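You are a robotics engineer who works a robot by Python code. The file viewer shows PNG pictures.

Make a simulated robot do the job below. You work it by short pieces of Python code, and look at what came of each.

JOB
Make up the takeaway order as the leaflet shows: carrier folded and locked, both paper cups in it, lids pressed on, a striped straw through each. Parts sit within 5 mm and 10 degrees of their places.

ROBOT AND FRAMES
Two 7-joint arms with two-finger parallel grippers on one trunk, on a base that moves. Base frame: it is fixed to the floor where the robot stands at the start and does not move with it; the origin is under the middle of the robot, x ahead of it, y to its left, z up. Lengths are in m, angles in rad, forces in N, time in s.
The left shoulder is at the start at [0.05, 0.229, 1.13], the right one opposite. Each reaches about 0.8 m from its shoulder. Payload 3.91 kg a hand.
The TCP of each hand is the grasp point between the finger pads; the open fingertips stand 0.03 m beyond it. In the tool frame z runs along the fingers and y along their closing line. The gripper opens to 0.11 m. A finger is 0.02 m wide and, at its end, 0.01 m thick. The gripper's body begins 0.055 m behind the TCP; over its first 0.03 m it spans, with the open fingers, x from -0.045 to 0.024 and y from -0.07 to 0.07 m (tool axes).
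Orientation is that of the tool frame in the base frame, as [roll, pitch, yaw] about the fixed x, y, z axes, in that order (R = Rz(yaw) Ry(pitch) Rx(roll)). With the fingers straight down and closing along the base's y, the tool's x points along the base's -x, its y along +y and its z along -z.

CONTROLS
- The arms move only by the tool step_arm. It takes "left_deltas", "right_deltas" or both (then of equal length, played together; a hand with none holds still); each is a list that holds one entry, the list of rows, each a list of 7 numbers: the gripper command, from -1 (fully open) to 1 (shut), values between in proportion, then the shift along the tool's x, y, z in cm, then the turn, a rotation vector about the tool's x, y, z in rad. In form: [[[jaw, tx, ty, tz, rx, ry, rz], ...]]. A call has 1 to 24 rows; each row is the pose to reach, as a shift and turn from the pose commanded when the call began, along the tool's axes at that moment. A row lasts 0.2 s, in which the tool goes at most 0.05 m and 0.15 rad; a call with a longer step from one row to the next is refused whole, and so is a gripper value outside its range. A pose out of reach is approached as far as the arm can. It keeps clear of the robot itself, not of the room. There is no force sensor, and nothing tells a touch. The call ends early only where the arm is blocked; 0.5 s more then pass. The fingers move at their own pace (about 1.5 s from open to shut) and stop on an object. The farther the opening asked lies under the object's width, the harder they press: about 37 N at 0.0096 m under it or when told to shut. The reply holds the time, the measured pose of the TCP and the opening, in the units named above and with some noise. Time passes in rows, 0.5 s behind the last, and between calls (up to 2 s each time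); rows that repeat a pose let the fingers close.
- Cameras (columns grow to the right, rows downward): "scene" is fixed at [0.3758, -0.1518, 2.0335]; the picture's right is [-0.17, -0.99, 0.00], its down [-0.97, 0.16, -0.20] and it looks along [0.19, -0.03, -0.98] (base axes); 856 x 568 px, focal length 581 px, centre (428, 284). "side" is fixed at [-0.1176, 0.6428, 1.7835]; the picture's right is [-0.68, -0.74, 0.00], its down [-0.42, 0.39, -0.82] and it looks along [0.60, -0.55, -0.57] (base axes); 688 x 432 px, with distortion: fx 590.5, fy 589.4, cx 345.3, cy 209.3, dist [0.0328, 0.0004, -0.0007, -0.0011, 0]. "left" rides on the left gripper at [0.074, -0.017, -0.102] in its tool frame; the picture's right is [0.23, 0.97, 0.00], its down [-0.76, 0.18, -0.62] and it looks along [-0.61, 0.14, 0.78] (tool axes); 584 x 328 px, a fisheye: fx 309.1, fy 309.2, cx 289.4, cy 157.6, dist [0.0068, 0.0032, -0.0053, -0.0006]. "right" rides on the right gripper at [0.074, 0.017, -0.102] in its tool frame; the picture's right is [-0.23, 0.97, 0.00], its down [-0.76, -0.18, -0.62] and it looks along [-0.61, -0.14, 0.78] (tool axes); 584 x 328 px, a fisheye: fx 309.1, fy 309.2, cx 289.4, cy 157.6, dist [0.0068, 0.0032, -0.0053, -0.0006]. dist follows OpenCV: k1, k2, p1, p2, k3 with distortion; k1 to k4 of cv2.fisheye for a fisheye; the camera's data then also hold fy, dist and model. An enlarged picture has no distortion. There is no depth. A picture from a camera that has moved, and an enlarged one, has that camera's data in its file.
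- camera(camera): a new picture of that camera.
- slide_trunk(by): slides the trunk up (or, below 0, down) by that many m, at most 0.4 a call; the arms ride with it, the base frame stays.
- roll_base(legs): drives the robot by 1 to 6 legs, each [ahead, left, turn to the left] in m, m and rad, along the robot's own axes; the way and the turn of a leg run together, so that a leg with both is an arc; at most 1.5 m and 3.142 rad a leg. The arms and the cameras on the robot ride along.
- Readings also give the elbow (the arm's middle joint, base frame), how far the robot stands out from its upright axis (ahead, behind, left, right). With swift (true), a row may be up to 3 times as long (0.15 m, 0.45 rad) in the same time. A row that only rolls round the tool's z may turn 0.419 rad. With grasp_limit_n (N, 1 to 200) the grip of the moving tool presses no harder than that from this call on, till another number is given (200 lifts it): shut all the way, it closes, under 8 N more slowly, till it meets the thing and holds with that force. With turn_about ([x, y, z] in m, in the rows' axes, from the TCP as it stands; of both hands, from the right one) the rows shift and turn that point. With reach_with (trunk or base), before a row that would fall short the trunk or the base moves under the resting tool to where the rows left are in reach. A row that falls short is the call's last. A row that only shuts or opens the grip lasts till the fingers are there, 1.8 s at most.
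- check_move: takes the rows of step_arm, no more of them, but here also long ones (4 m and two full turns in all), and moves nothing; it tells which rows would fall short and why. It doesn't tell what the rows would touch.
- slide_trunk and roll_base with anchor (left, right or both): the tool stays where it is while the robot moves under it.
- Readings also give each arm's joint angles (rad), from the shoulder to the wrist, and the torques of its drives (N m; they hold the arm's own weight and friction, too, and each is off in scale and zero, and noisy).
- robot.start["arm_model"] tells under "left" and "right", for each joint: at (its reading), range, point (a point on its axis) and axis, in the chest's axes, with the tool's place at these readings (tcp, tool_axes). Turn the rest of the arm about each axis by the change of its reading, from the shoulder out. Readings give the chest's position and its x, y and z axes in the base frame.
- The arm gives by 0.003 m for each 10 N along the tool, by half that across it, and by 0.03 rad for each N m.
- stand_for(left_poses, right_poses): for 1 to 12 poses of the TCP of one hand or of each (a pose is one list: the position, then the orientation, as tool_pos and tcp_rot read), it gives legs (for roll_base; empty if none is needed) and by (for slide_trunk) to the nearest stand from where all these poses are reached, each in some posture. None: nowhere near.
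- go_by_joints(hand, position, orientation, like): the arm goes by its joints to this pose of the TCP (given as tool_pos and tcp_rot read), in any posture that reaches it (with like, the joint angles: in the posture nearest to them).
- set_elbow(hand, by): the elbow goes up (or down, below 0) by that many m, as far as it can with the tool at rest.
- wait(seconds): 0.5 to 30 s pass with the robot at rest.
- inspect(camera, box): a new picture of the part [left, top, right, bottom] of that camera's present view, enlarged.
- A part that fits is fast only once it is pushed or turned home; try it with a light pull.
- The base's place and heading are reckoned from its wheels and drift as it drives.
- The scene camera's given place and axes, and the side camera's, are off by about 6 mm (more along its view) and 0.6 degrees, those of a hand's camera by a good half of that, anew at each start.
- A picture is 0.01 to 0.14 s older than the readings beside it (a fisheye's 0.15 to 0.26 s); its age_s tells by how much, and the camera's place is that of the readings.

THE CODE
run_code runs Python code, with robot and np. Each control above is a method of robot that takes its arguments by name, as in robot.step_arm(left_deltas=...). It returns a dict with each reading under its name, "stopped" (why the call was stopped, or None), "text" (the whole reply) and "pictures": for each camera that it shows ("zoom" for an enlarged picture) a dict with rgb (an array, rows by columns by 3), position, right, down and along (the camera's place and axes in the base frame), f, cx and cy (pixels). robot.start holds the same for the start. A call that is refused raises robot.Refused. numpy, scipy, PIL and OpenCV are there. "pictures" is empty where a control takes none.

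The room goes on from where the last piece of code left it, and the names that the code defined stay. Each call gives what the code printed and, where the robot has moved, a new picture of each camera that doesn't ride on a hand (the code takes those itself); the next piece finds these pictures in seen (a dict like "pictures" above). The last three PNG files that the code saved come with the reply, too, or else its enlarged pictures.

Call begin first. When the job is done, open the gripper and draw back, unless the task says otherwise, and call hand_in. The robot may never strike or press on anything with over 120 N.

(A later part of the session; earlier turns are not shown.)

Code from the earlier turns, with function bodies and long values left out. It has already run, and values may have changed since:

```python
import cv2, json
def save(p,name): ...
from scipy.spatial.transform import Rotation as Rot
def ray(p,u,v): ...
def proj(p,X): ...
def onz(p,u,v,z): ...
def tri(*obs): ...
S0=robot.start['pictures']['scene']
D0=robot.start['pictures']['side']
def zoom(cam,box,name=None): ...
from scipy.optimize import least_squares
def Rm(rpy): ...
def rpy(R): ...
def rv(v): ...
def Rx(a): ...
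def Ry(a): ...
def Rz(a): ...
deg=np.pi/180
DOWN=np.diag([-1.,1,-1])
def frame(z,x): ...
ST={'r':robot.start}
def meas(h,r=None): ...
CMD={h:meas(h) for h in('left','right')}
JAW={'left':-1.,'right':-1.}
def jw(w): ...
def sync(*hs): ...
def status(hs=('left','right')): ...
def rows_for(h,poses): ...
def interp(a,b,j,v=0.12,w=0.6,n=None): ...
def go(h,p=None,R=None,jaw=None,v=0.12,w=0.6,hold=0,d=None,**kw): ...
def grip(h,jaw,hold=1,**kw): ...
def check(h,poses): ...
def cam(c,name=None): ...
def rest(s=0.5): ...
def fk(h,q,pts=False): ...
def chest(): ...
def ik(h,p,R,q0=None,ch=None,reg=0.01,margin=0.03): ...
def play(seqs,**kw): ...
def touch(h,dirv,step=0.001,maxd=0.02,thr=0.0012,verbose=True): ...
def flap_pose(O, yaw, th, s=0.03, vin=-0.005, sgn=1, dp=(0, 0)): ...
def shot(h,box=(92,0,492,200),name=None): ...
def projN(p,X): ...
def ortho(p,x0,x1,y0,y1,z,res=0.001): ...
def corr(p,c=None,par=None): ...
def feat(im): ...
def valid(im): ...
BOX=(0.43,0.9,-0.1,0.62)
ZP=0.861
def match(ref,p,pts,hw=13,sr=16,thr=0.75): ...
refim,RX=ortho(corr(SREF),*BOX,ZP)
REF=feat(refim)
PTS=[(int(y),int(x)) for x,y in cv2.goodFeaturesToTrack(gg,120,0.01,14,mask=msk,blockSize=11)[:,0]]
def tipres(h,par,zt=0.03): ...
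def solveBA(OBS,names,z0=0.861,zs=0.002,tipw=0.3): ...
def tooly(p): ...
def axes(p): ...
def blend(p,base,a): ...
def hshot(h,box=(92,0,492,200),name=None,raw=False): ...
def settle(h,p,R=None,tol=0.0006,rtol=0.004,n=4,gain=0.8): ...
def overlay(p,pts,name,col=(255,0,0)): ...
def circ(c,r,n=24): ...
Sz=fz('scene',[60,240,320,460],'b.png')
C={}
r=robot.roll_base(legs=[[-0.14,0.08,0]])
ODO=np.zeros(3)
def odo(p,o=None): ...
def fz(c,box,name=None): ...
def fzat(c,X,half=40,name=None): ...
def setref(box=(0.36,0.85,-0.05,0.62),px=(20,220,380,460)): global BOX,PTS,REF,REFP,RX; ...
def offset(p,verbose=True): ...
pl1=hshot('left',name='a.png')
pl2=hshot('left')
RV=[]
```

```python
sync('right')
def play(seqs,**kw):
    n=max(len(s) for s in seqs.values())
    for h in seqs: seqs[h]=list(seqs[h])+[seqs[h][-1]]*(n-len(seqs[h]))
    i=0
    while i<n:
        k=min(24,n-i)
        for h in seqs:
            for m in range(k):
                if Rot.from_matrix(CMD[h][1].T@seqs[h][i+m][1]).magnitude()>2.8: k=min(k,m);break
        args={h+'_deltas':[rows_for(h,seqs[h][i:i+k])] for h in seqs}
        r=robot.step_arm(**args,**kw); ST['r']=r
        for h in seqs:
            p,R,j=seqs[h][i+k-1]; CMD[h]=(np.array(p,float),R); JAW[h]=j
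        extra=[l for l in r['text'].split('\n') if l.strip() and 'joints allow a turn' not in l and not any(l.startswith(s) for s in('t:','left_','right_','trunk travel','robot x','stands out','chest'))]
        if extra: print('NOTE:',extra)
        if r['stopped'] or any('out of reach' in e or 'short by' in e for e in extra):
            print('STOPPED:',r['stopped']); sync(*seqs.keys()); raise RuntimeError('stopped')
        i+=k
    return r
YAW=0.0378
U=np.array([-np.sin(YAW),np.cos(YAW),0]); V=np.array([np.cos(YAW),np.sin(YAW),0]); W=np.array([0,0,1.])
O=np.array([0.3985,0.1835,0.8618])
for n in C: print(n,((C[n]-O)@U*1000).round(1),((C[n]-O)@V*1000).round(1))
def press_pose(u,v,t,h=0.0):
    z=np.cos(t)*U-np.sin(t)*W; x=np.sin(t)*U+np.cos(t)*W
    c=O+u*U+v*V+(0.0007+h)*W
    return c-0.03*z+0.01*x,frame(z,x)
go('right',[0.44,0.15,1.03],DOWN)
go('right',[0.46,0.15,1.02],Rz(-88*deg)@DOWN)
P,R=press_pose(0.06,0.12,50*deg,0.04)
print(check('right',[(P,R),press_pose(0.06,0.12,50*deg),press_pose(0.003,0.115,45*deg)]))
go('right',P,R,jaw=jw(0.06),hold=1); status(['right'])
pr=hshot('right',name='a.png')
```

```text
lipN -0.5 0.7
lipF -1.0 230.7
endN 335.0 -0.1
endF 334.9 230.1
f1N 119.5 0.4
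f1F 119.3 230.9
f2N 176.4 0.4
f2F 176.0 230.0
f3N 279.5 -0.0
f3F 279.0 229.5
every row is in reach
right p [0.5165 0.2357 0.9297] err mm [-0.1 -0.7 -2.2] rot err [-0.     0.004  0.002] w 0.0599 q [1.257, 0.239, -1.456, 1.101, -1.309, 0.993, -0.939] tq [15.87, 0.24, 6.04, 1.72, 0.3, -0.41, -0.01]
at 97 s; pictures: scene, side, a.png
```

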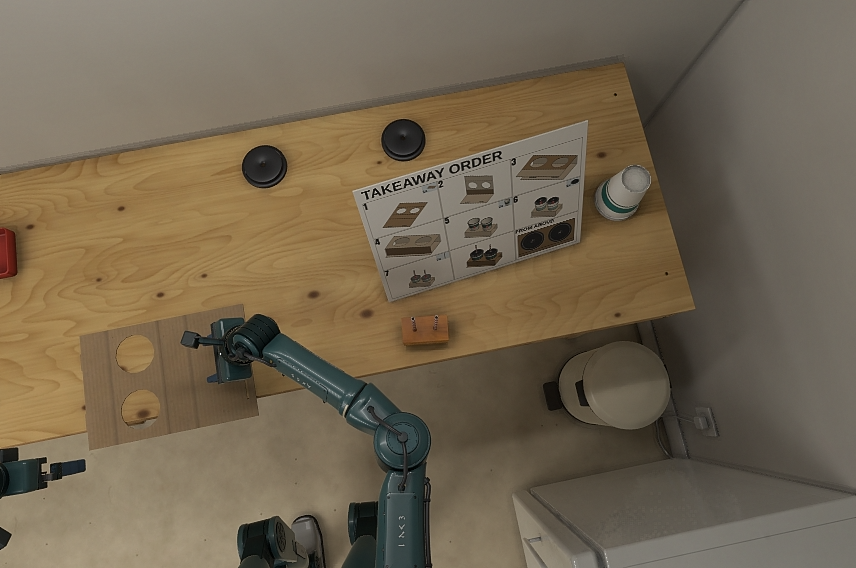

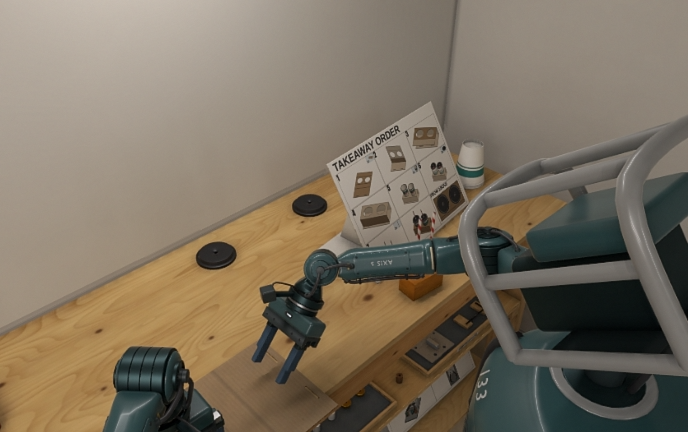

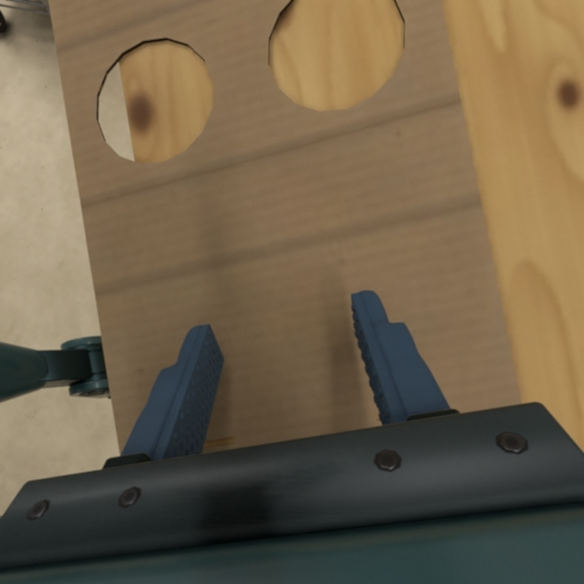

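```python
O=O-0.0007*U
U1,LW,LT,LF=0.120,0.057,0.103,0.0558
SG=0.033
def fpose(th,vin=-0.003,s=None,dp=(0,0)):
    return flap_pose(O,YAW,np.array(th)*deg,s=SG if s is None else s,vin=vin,sgn=1,dp=dp)
P,R=fpose((0,0,0),vin=-0.06)
q,e1,e2=ik('left',P+[0,0,0.12],R,q0=[-0.39,0.26,0.15,1.7,-0.03,0.23,1.9]); print(q,e1,e2)
r=robot.go_by_joints(hand='left',position=(P+[0,0,0.12]).tolist(),orientation=rpy(R),like=q.tolist()); ST['r']=r; print(r['text']); CMD['left']=(P+[0,0,0.12],R); status(['left'])
TH=[(0,0,0),(30,3,3),(60,6,6),(90,10,10),(85,40,20),(80,70,40),(80,75,80),(85,80,100),(90,90,90)]
print(check('left',[(P,R)]+[fpose(t) for t in TH]))
```

```text
[-0.7107  0.2196  0.2233  2.3815 -0.0234 -0.1306  1.9045] 1.5089247818015316e-05 0.00010033664708408194
t: 103.1
left_tool_pos: [0.3262, 0.4946, 0.9815]
left_tcp_rot: [-1.57, 0.005, -1.534]
left_gripper_width: 0.1099
left_joint angles: [-0.714, 0.216, 0.225, 2.382, 0.01, -0.127, 1.864]
left_joint torques: [-1.66, 2.14, -0.03, 5.54, 0.01, 0.82, -0.06]
left_elbow: [-0.163, 0.4802, 0.9637]
right_tool_pos: [0.5165, 0.2354, 0.9298]
right_tcp_rot: [-3.138, -0.698, 1.607]
right_gripper_width: 0.0599
right_joint angles: [1.262, 0.241, -1.468, 1.101, -1.3, 0.986, -0.941]
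right_joint torques: [15.62, -0.28, 6.02, 1.62, 0.44, -0.35, 0.0]
right_elbow: [0.3131, -0.0988, 1.1114]
trunk travel left (down, up): [-0.425, 0.078]
robot x, y, heading: [-0.0287, 0.1816, 0.001]
stands out: [0.605, 0.295, 0.357, 0.35]
chest position: [-0.0288, 0.1814, 1.205]
chest axes: [[1.0, 0.0039, 0.0], [-0.0039, 1.0, 0.0], [0.0, 0.0, 1.0]]
left p [0.3262 0.4946 0.9815] err mm [-0.5  1.3 -0.3] rot err [ 0.005 -0.001 -0.001] w 0.1099 q [-0.714, 0.216, 0.225, 2.382, 0.01, -0.127, 1.864] tq [-1.66, 2.14, -0.03, 5.54, 0.01, 0.82, -0.06]
left hand would fall short: row 7, 8, 9, 10 (row 7: the arm would meet the robot's body; short by 0.032 m and 2.688 rad; another posture of the arm reaches the last pose; with reach_with the robot looks for a place from which the rows are in reach)
at 103 s; pictures: scene, side
```

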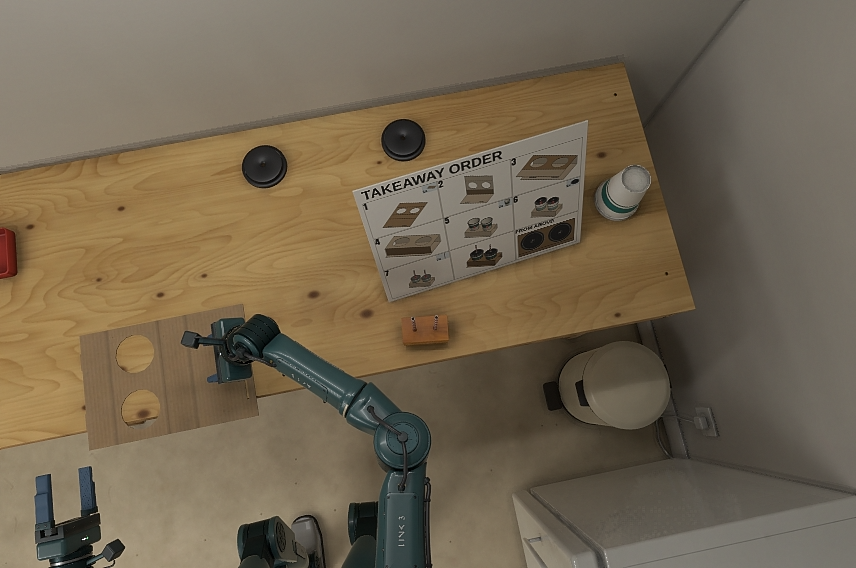

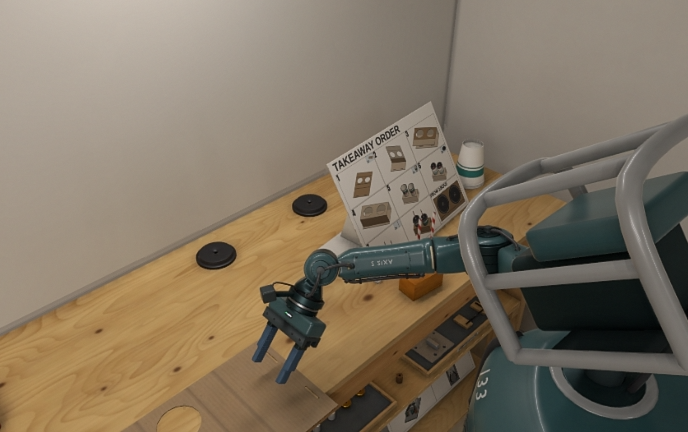

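```python
def unwrap(rows):
    prev=np.zeros(3)
    for r_ in rows:
        v=np.array(r_[4:]); a=np.linalg.norm(v)
        if a>1e-6:
            alt=v*(a-2*np.pi)/a
            if np.linalg.norm(alt-prev)<np.linalg.norm(v-prev): v=alt
        r_[4:]=v.tolist(); prev=v
    return rows
def check(h,poses):
    return robot.check_move(**{h+'_deltas':[unwrap(rows_for(h,[(p,R,JAW[h]) for p,R in poses]))]})['text']
print(check('left',[(P,R)]+[fpose(t) for t in TH]))
```

```text
every row is in reach
at 103 s; pictures: scene, side
```

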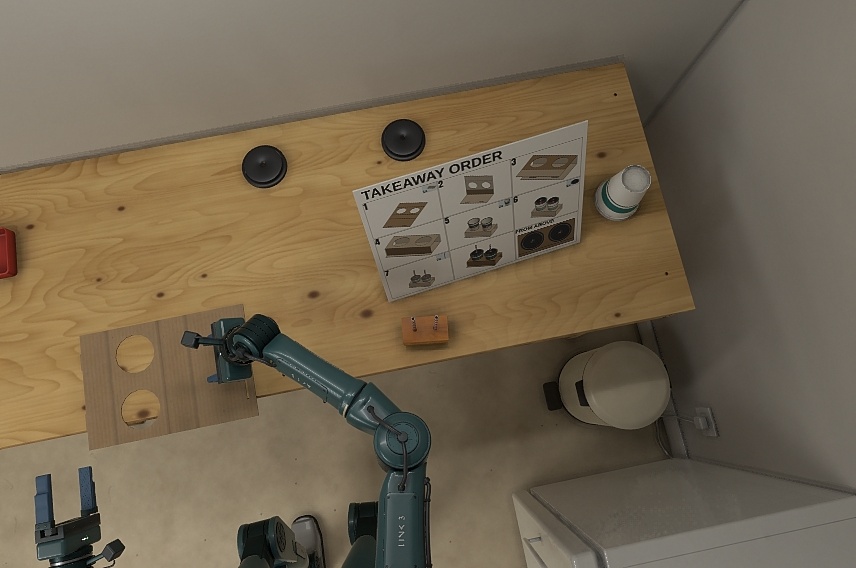

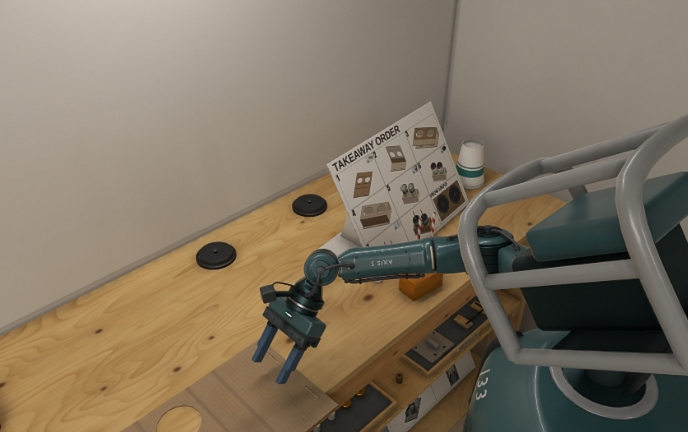

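```python
SG=0.030
P,R=press_pose(0.065,0.125,50*deg,0.004); go('right',P,R,jaw=jw(0.08),v=0.05,hold=1); status(['right'])
print(touch('right',[0,0,-1],step=0.0015,maxd=0.012,thr=0.003)); status(['right'])
P,R=fpose((0,0,0),vin=-0.06); go('left',P,R,jaw=jw(0.025),v=0.1,hold=1)
P,R=fpose((0,0,0)); go('left',P,R,v=0.05,hold=1); print(settle('left',P,R)); status(['left'])
p=hshot('left',(190,20,390,160),name='a.png')
Sz=fzat('scene',P,45,'b.png')
```

```text
right p [0.5215 0.2413 0.8963] err mm [0.1 0.4 0.4] rot err [-0.     0.004  0.002] w 0.0803 q [1.206, 0.185, -1.466, 0.99, -1.297, 0.965, -1.026] tq [16.14, -0.41, 5.57, 2.27, 0.34, -0.36, 0.02]
[0.5224 0.2386 0.8939] -0.9 [15.27, -0.79, 5.62, 1.78, 0.43, -0.35, -0.05]
[0.5202 0.2406 0.8921] -1.2 [15.59, -0.77, 5.82, 1.87, 0.45, -0.37, -0.03]
[0.5218 0.2404 0.8908] -1.0 [14.7, 0.09, 5.19, 1.8, 0.35, -0.21, -0.04]
[0.5219 0.2404 0.8907] 0.4 [13.47, -0.27, 4.56, 0.55, 0.1, -0.23, -0.07]
[0.5218 0.2403 0.8906] 1.8 [12.64, -0.32, 4.0, 0.42, -0.01, -0.21, -0.07]
[0.5218 0.2403 0.8905] 3.2 [11.83, -0.69, 3.36, 0.19, -0.13, -0.24, -0.08]
True
right p [0.5218 0.2403 0.8905] err mm [ 0.4 -0.6  3.6] rot err [0.004 0.001 0.001] w 0.0802 q [1.196, 0.18, -1.463, 0.972, -1.295, 0.96, -1.047] tq [11.83, -0.69, 3.36, 0.19, -0.13, -0.24, -0.08]
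[1.1134 0.6657 1.    ]
left p [0.3827 0.4918 0.8608] err mm [-0.1  1.   0.7] rot err [-0.004 -0.006  0.002] w 0.0255 q [-0.464, 0.152, 0.117, 1.876, 0.005, 0.147, 1.752] tq [0.46, 1.7, -1.04, 5.66, -0.06, 0.95, -0.1]
at 115 s; pictures: scene, side, a.png, b.png
```

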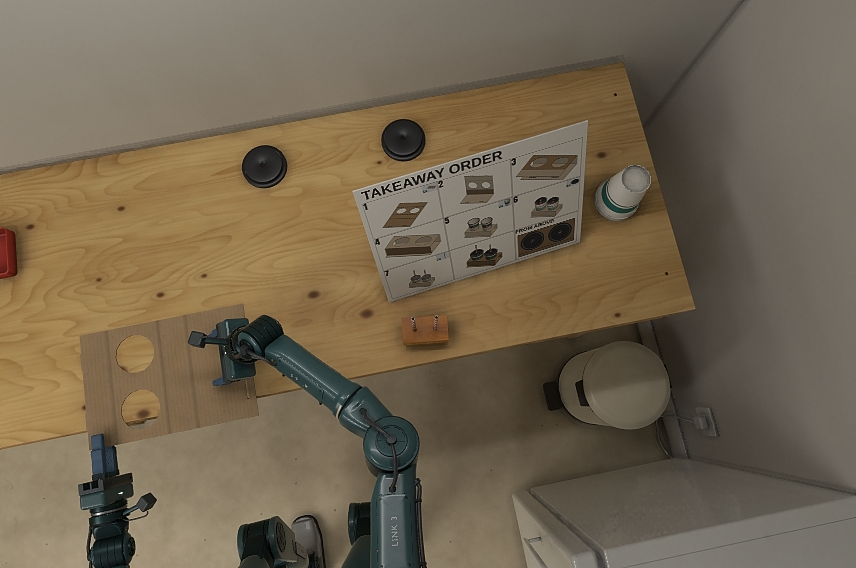

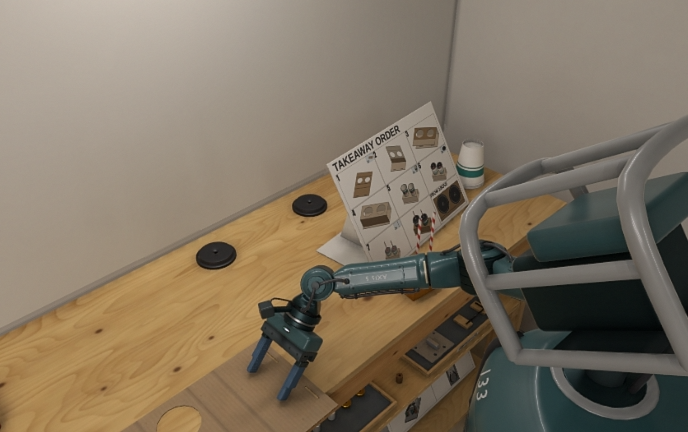

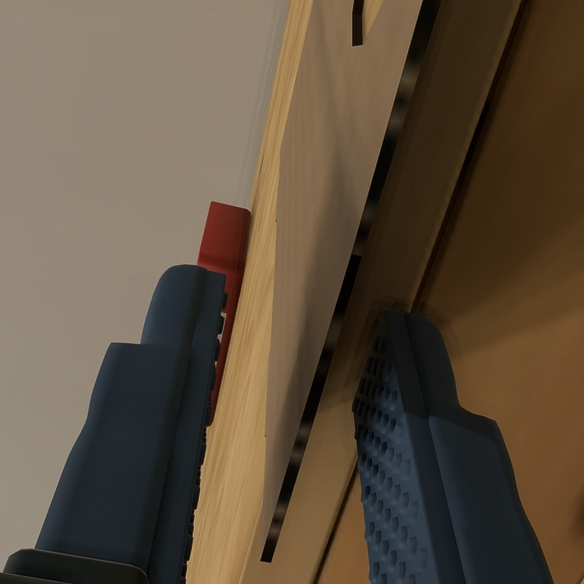

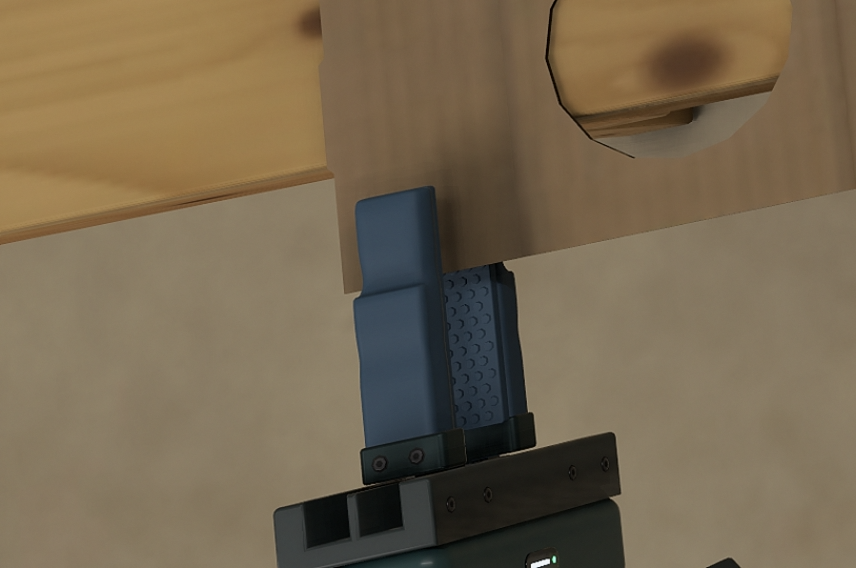

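```python
def intool(p,u,v,ax,val):
    tp,tR=p['tool']; o,d=ray(p,u,v); o=tR.T@(o-tp); d=tR.T@d
    return o+d*(val-o[ax])/d[ax]
for u,v in [(261,561),(272,562),(351,256),(362,257),(421,0),(437,0)]: print(intool(p,u,v,2,0.002)*1000)
```

```text
[-25.0957   0.7298   2.    ]
[-24.8959   2.5415   2.    ]
[28.6648  0.6868  2.    ]
[28.8573  2.055   2.    ]
[56.8136  0.1077  2.    ]
[57.1952  1.7144  2.    ]
at 115 s; pictures: none, as the robot has not moved
```

```python
go('left',d=[0,0,-0.0012]); 
print(grip('left',1.0,hold=4,grasp_limit_n=25)); status(['left'])
O[2]=0.860
THC=np.zeros(3)
OFF=np.zeros(3)
def fold(th,rate=5.0,hold=1,dp=(0,0)):
    global THC
    th=np.array(th,float); dd=np.abs(np.cumsum(th-THC)).max(); n=int(max(1,np.ceil(dd/rate)))
    seq=[]
    for k in range(1,n+1):
        P,R=fpose(THC+(th-THC)*k/n,dp=dp); seq.append((P+OFF,R,JAW['left']))
    play({'left':seq+[seq[-1]]*hold}); THC=th
fold((10,5,3),rate=2); status()
fold((30,6,5),rate=3); status()
p=hshot('left',name='a.png'); pr=hshot('right',name='b.png')
```

```text
0.0011
left p [0.3838 0.4912 0.8608] err mm [1.  0.4 1.9] rot err [-0.002 -0.005  0.001] w 0.0011 q [-0.464, 0.154, 0.115, 1.876, 0.007, 0.145, 1.751] tq [-0.02, 1.71, -1.47, 3.42, -0.1, 0.13, -0.12]
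left p [0.3842 0.4872 0.9047] err mm [ 0.2  0.6 -1.1] rot err [ 0.001  0.002 -0.002] w 0.0011 q [-0.482, 0.168, 0.124, 2.037, -0.124, 0.0, 1.587] tq [1.26, 1.78, -0.96, 5.58, 0.03, 1.02, -0.02]
right p [0.5223 0.2405 0.8905] err mm [ 0.9 -0.4  3.6] rot err [ 0.005  0.001 -0.002] w 0.0802 q [1.196, 0.18, -1.463, 0.972, -1.295, 0.956, -1.044] tq [12.23, -0.09, 2.91, 1.23, -0.14, 0.14, -0.11]
left p [0.3848 0.4571 0.9674] err mm [-0.3 -0.7 -1.3] rot err [-0.008 -0.     0.004] w 0.0011 q [-0.476, 0.209, 0.042, 2.255, -0.394, -0.243, 1.45] tq [1.89, 2.11, -0.12, 6.08, -0.39, 0.92, -0.08]
right p [0.5218 0.2403 0.8918] err mm [ 0.4 -0.6  4.9] rot err [ 0.007  0.001 -0.   ] w 0.0802 q [1.196, 0.178, -1.463, 0.972, -1.293, 0.958, -1.047] tq [12.22, 0.08, 3.08, 0.38, -0.24, 0.14, -0.09]
at 122 s; pictures: scene, side, a.png, b.png
```

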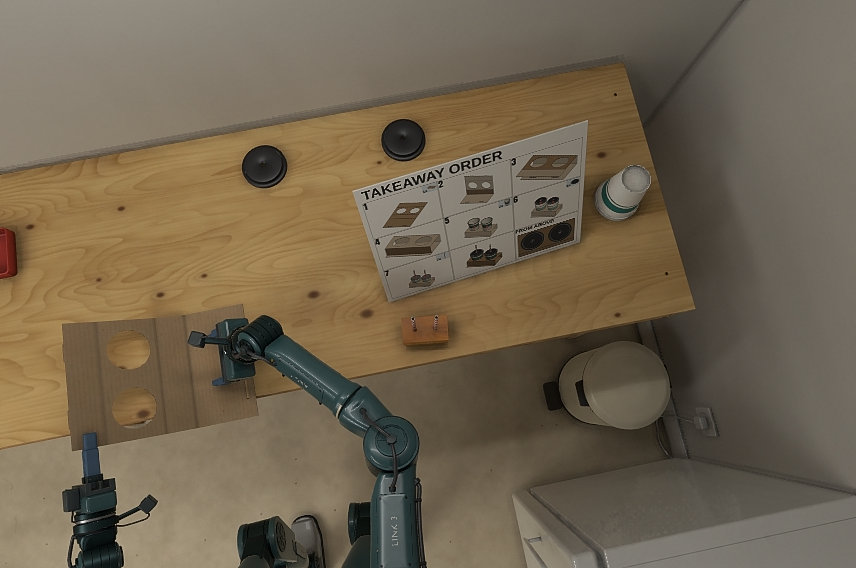

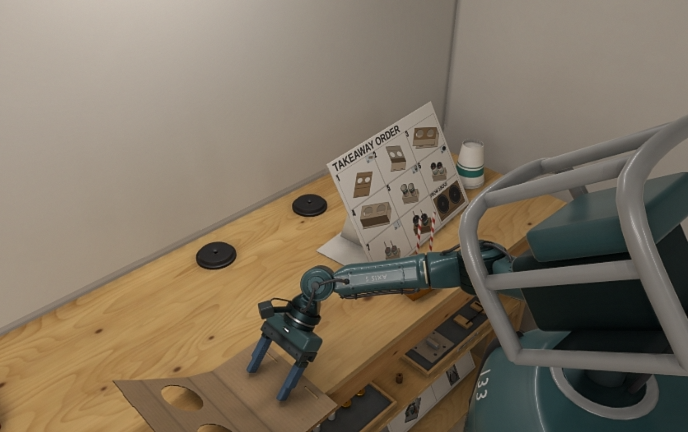

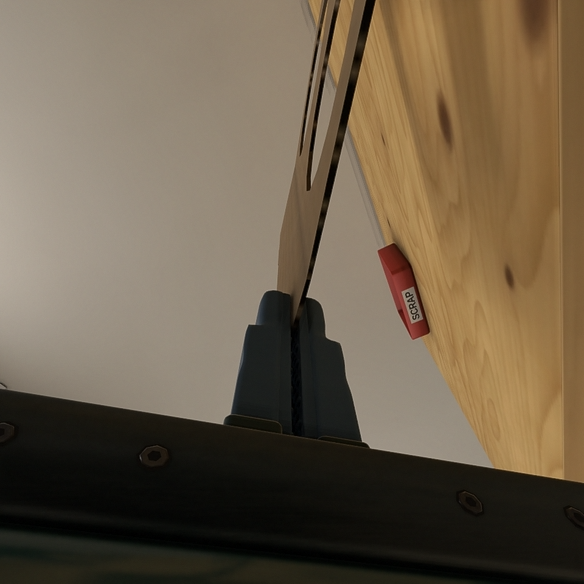

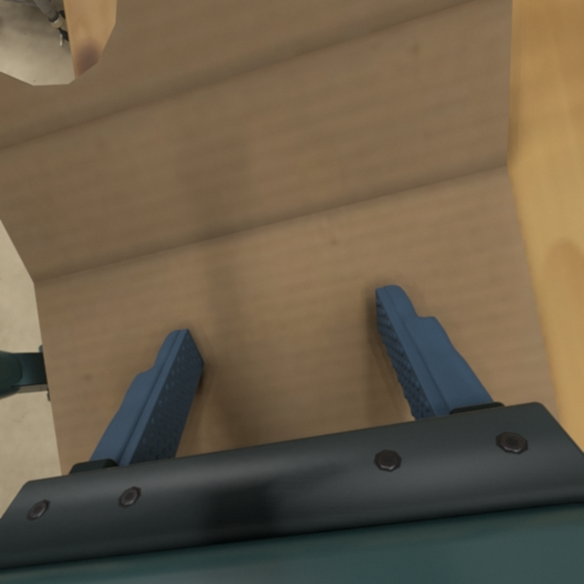

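```python
fold((60,16,6),rate=3); status()
fold((85,18,6),rate=3); status()
p=hshot('left',name='a.png'); pr=hshot('right',name='b.png')
```

```text
left p [0.3891 0.3592 1.0394] err mm [ 0.3 -1.   0.4] rot err [-0.005 -0.002  0.   ] w 0.0011 q [-0.258, 0.255, -0.382, 2.424, -0.744, -0.731, 0.89] tq [2.81, 0.22, -1.2, 5.31, -0.52, 0.87, -0.06]
right p [0.5219 0.2404 0.8918] err mm [ 0.5 -0.5  4.9] rot err [ 0.007  0.001 -0.   ] w 0.0802 q [1.196, 0.178, -1.461, 0.97, -1.293, 0.96, -1.049] tq [12.55, -0.06, 2.92, 0.82, -0.23, 0.21, 0.01]
left p [0.3928 0.2735 1.0442] err mm [ 0.7 -1.2 -1.3] rot err [-0.003 -0.001  0.001] w 0.0011 q [-0.063, 0.166, -0.716, 2.313, -0.997, -0.963, 0.51] tq [4.92, -1.64, -1.4, 4.89, -0.97, 1.07, -0.13]
right p [0.5221 0.2401 0.8919] err mm [ 0.7 -0.8  5. ] rot err [ 0.007  0.001 -0.   ] w 0.0802 q [1.197, 0.178, -1.461, 0.972, -1.293, 0.962, -1.047] tq [12.08, 0.44, 2.82, 1.04, -0.19, 0.2, 0.0]
at 128 s; pictures: scene, side, a.png, b.png
```

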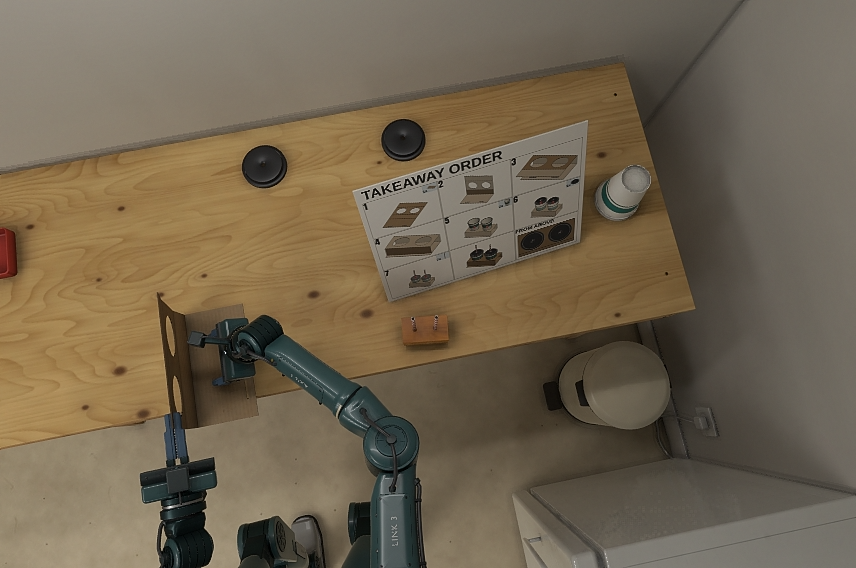

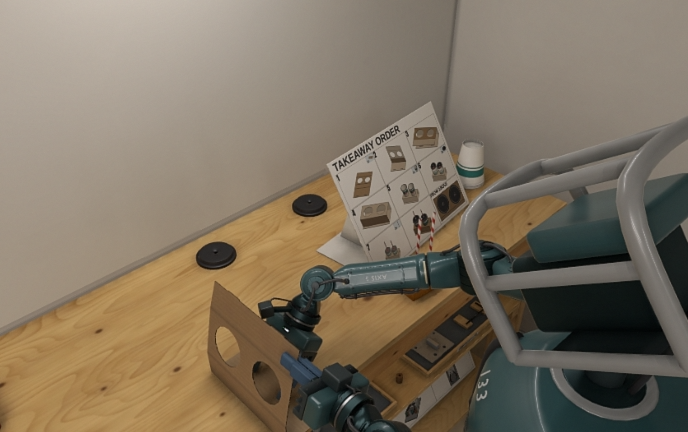

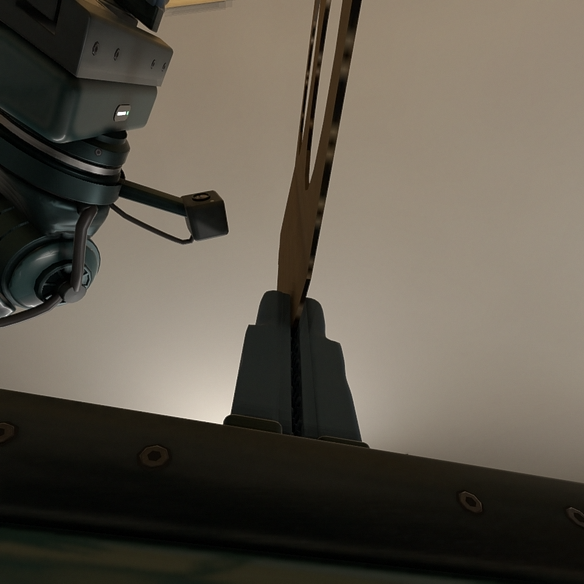

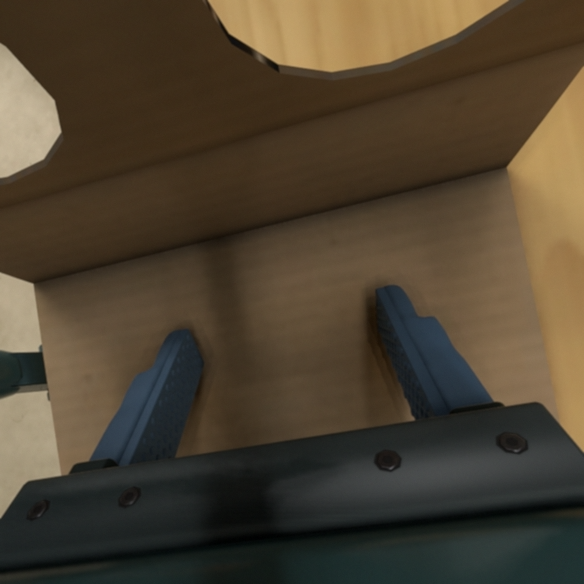

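```python
p0=hshot('left',(200,0,400,160))
for w in (0.03,0.07,0.11):
    grip('left',jw(w),hold=2)
rest(1.0)
p=hshot('left',name='a.png'); pr=hshot('right',name='b.png')
```

```text
at 133 s; pictures: scene, side, a.png, b.png
```

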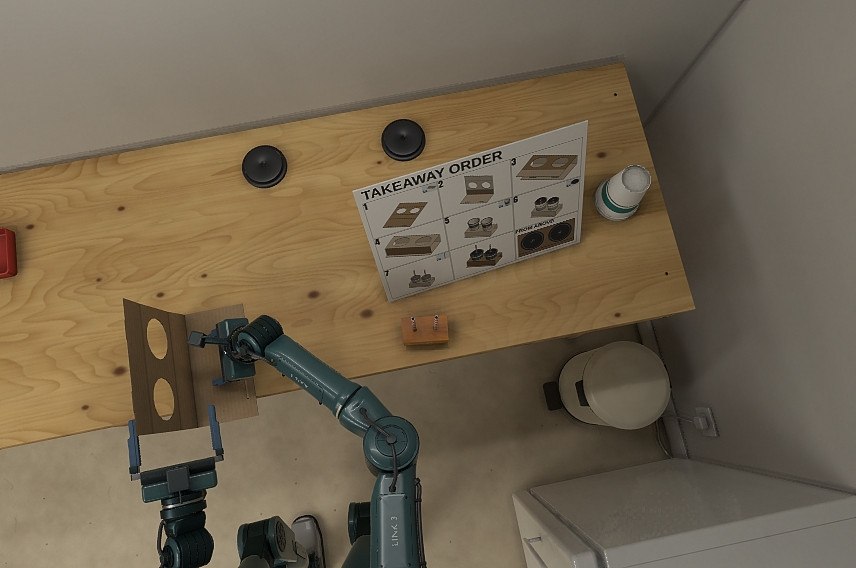

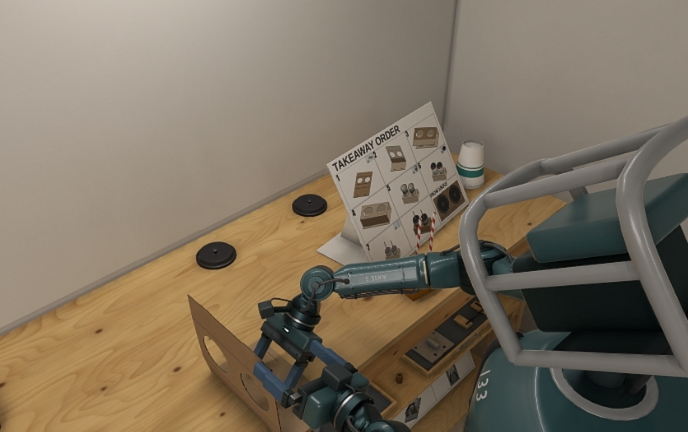

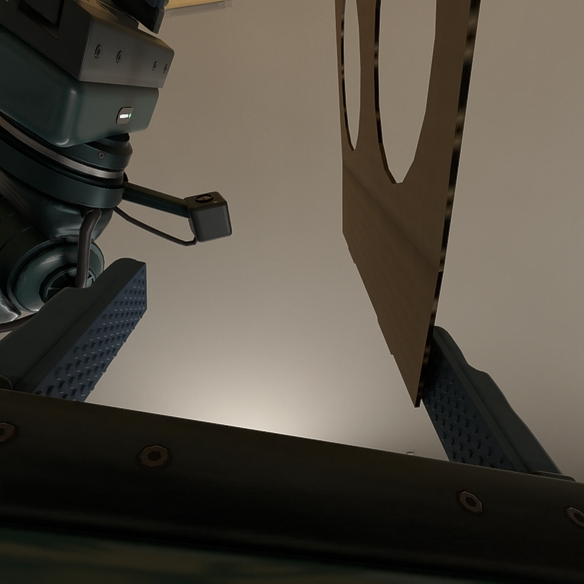

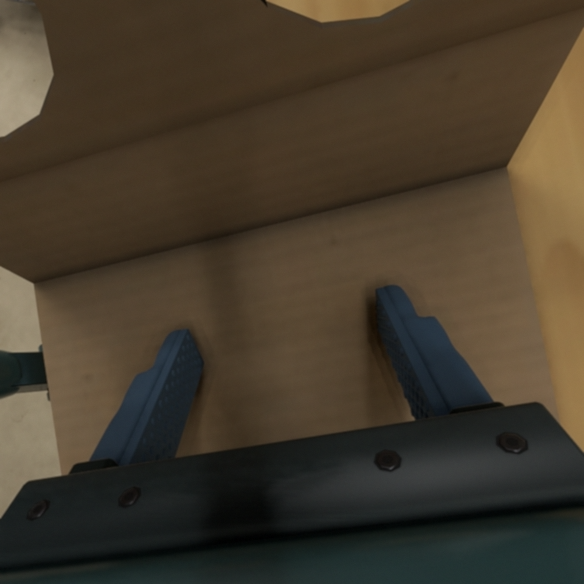

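```python
fold((62,14,4),rate=2); rest(1.0)
p=hshot('left',name='a.png')
pl=hshot('left',(200,0,400,160),name='b.png')
```

```text
at 137 s; pictures: scene, side, a.png, b.png
```

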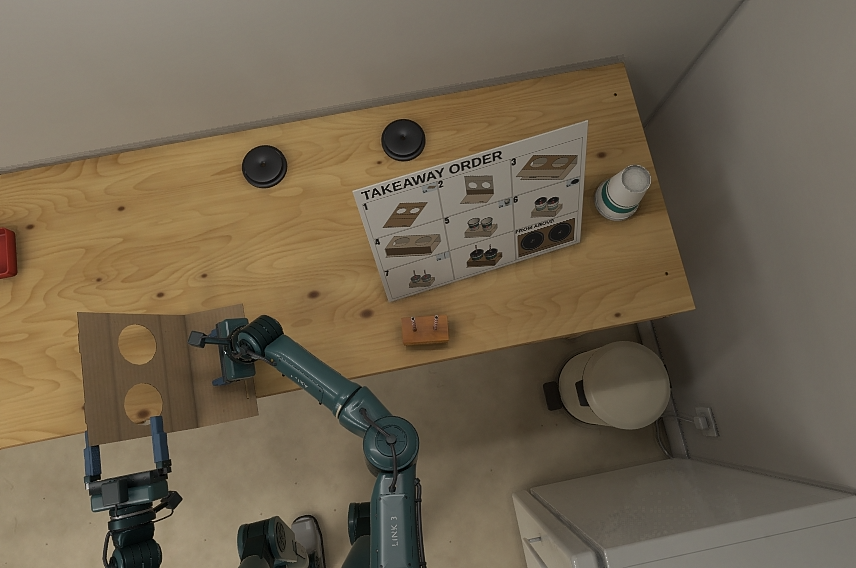

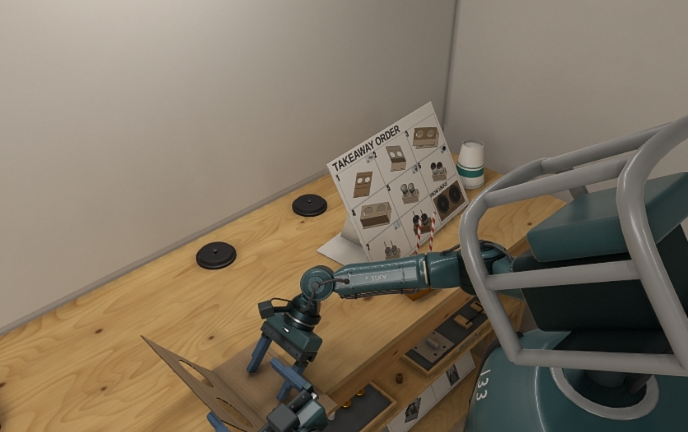

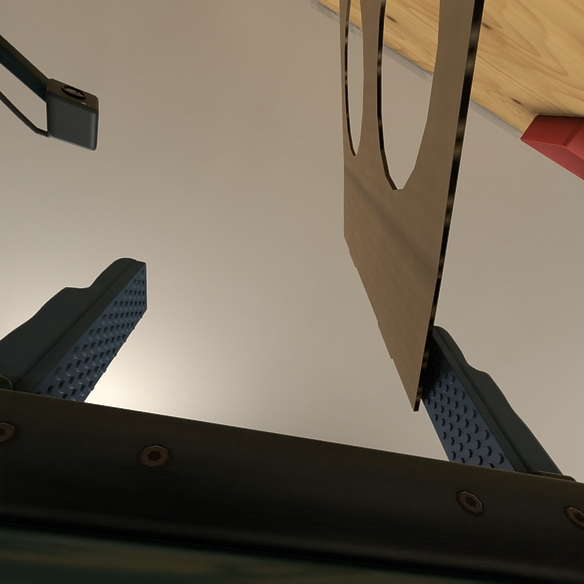

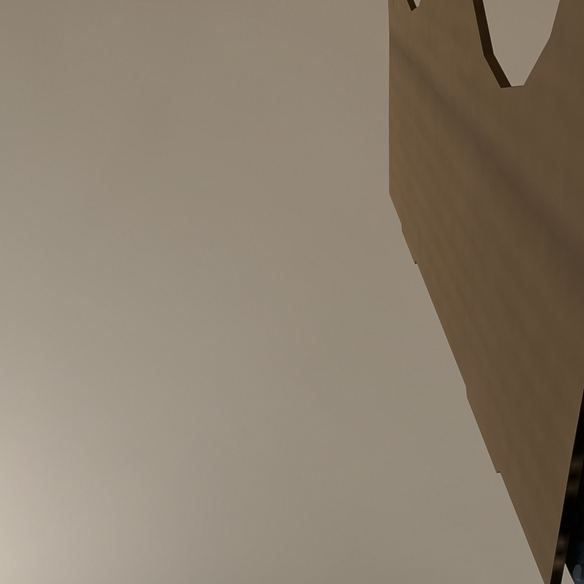

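```python
ims=[]
for th in [(45,10,3),(28,8,2),(15,4,2)]:
    fold(th,rate=2); rest(1.0); ims.append(hshot('left')['rgb'])
save({'rgb':np.hstack(ims)},'a.png')
```

```text
at 148 s; pictures: scene, side, a.png
```

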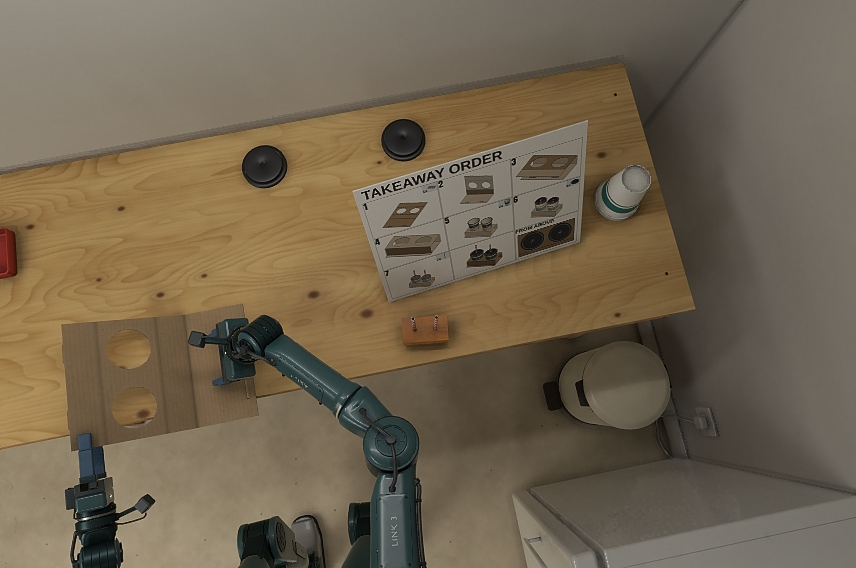

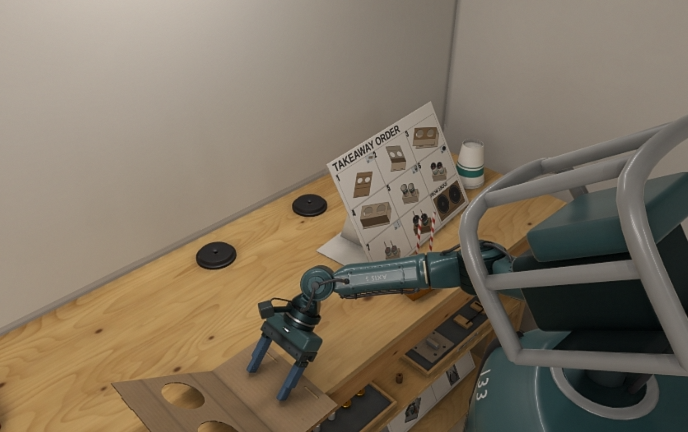

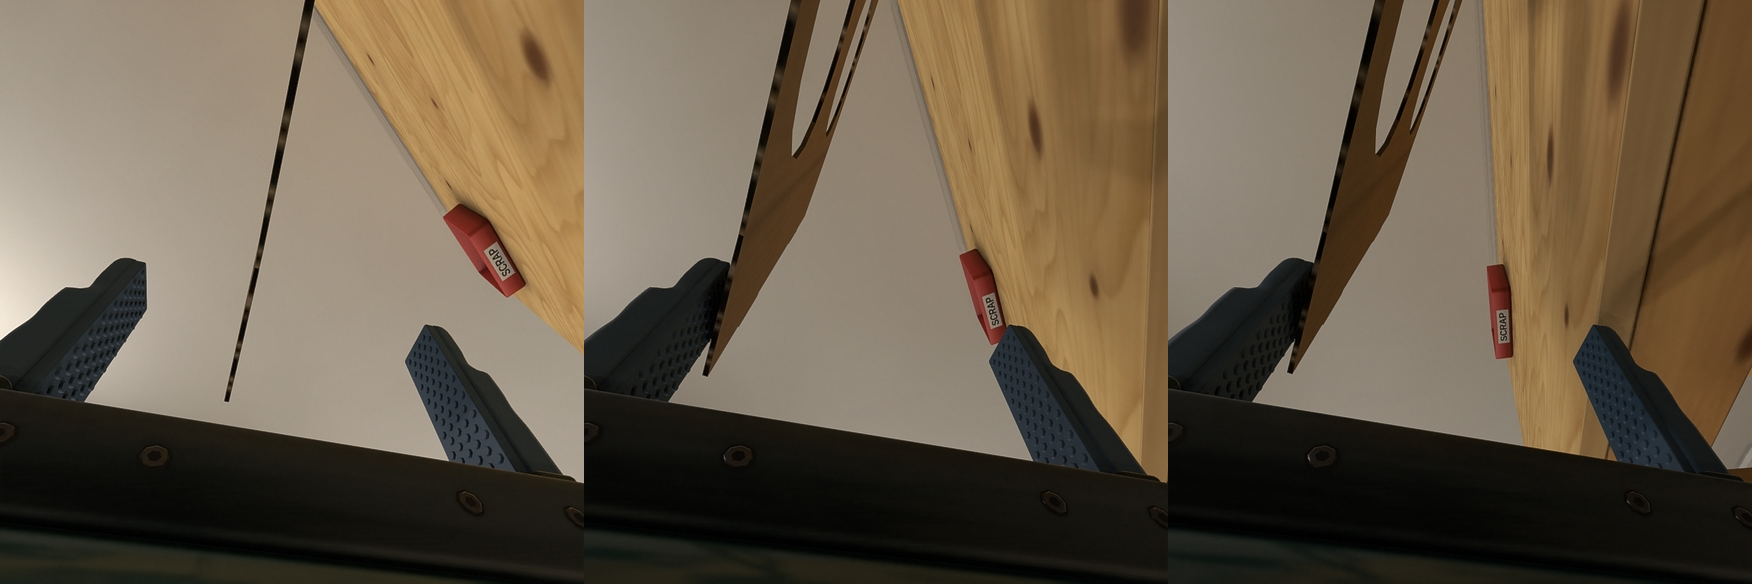

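```python
fold((54,3,0),rate=3); rest(0.7)
p=hshot('left',name='a.png'); status(['left'])
```

```text
left p [0.3876 0.4085 1.0172] err mm [ 0.6  0.  -0.5] rot err [-0.006 -0.001 -0.002] w 0.1099 q [-0.374, 0.271, -0.162, 2.396, -0.576, -0.534, 1.286] tq [1.44, 1.22, -0.69, 5.33, -0.36, 0.7, -0.04]
at 152 s; pictures: scene, side, a.png
```

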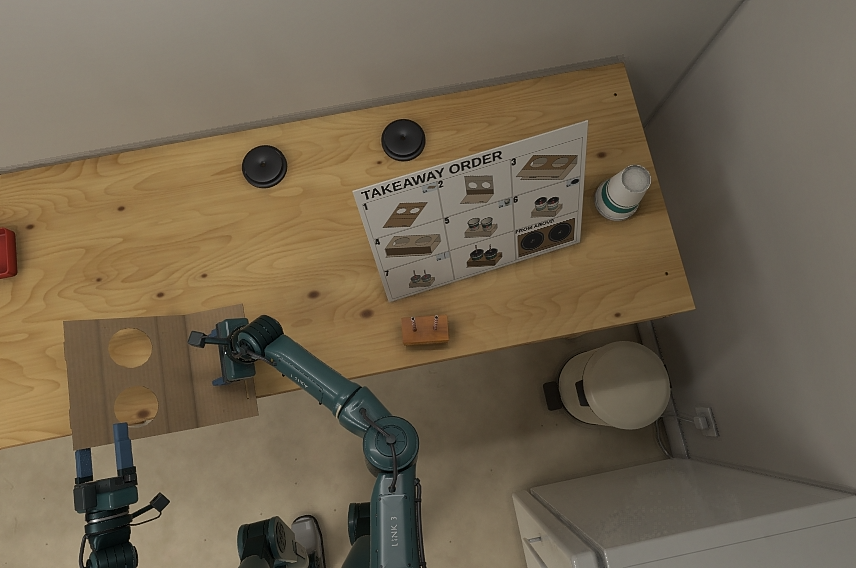

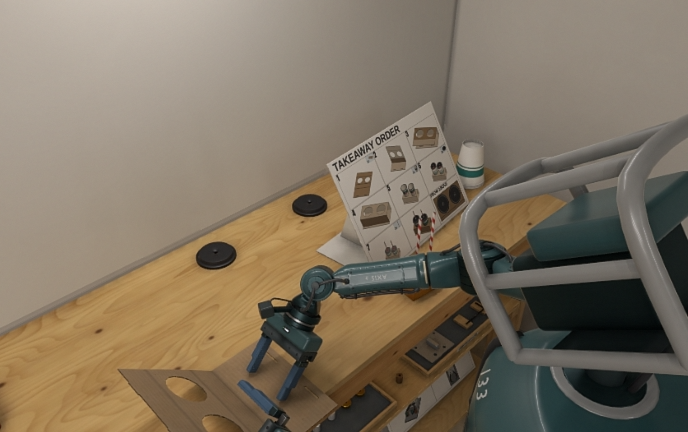

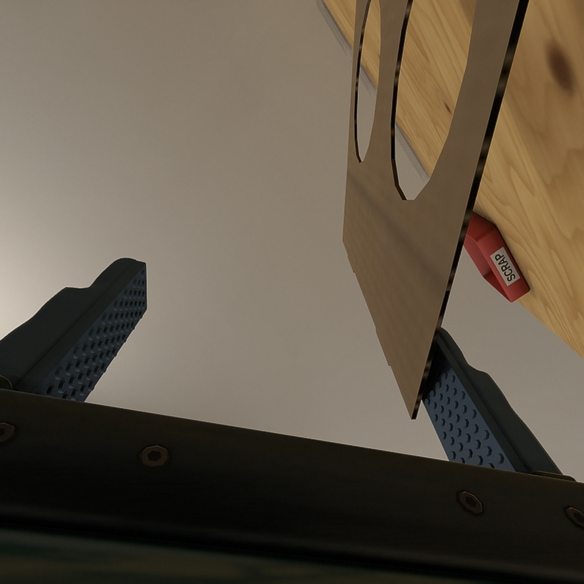

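```python
fold((46,15,0),rate=3)
for w in (0.06,0.02,0.008): grip('left',jw(w),hold=2)
rest(0.5)
p=hshot('left',(200,0,400,160),name='a.png'); pr=hshot('right',name='b.png')
Sz=fzat('scene',meas('left')[0],45,'c.png')
```

```text
at 159 s; pictures: scene, side, a.png, b.png, c.png
```

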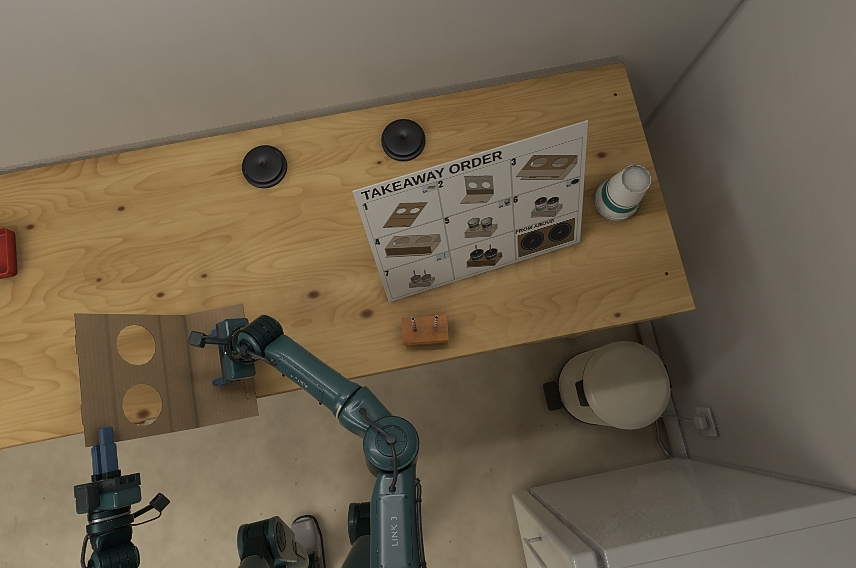

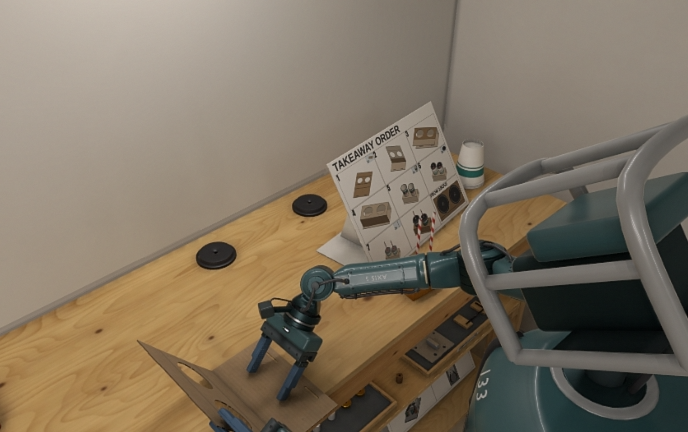

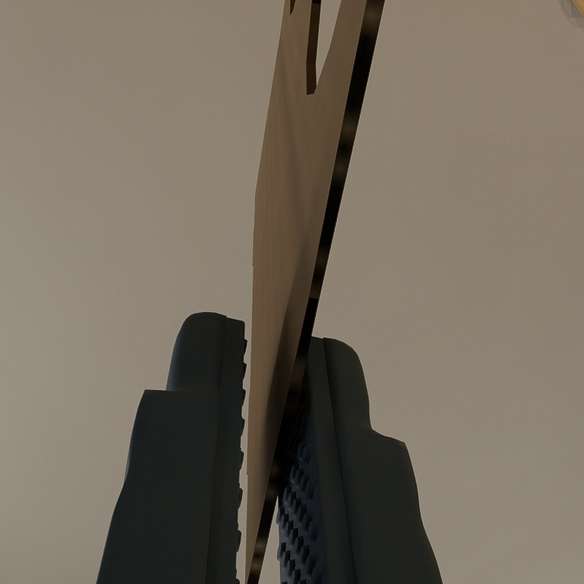

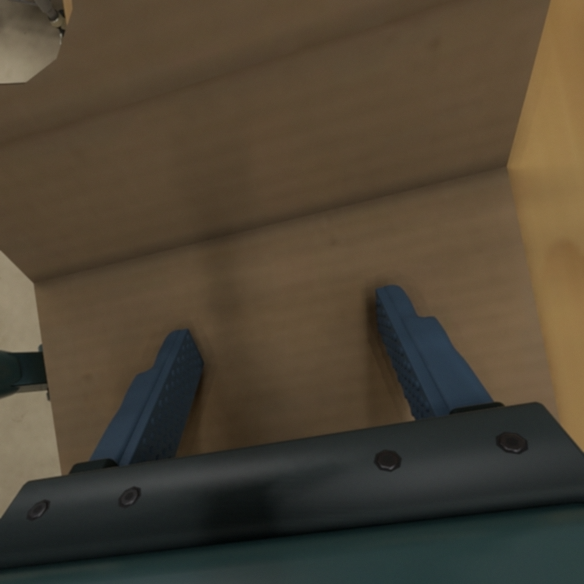

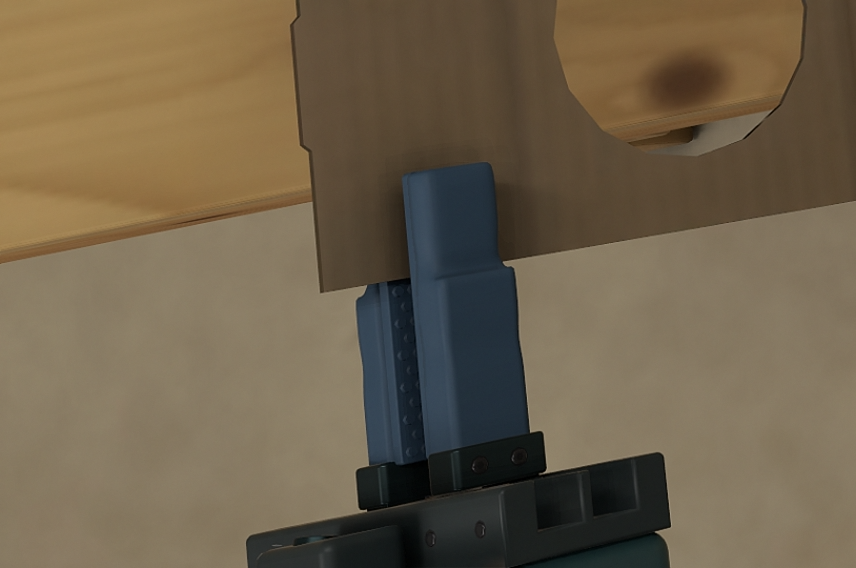

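```python
fold((54.5,3,0),rate=2)
print(grip('left',1.0,hold=4,grasp_limit_n=25)); fold((50,14,3),rate=2); rest(0.5); status(['left'])
p=hshot('left',(200,20,400,200),name='a.png')
go('right',d=[0,0,0.02],v=0.04)
P,R=press_pose(0.024,0.118,31*deg,0.015); go('right',P,R,jaw=jw(0.05),v=0.06,w=0.3,hold=1); status(['right'])
pr=hshot('right',name='b.png')
```

```text
0.0012
left p [0.3875 0.3964 1.0257] err mm [0.  0.4 1.8] rot err [-0.    -0.002 -0.   ] w 0.0012 q [-0.335, 0.302, -0.239, 2.416, -0.653, -0.618, 1.169] tq [1.17, 1.5, -1.81, 3.25, -0.04, 0.46, -0.07]
right p [0.5175 0.1876 0.9   ] err mm [ 1.2 -3.1  0.3] rot err [ 0.002  0.002 -0.001] w 0.0503 q [1.014, 0.361, -1.23, 1.052, -1.065, 0.976, -1.374] tq [15.15, 0.38, 5.43, 2.96, 0.68, -0.01, -0.01]
at 166 s; pictures: scene, side, a.png, b.png
```

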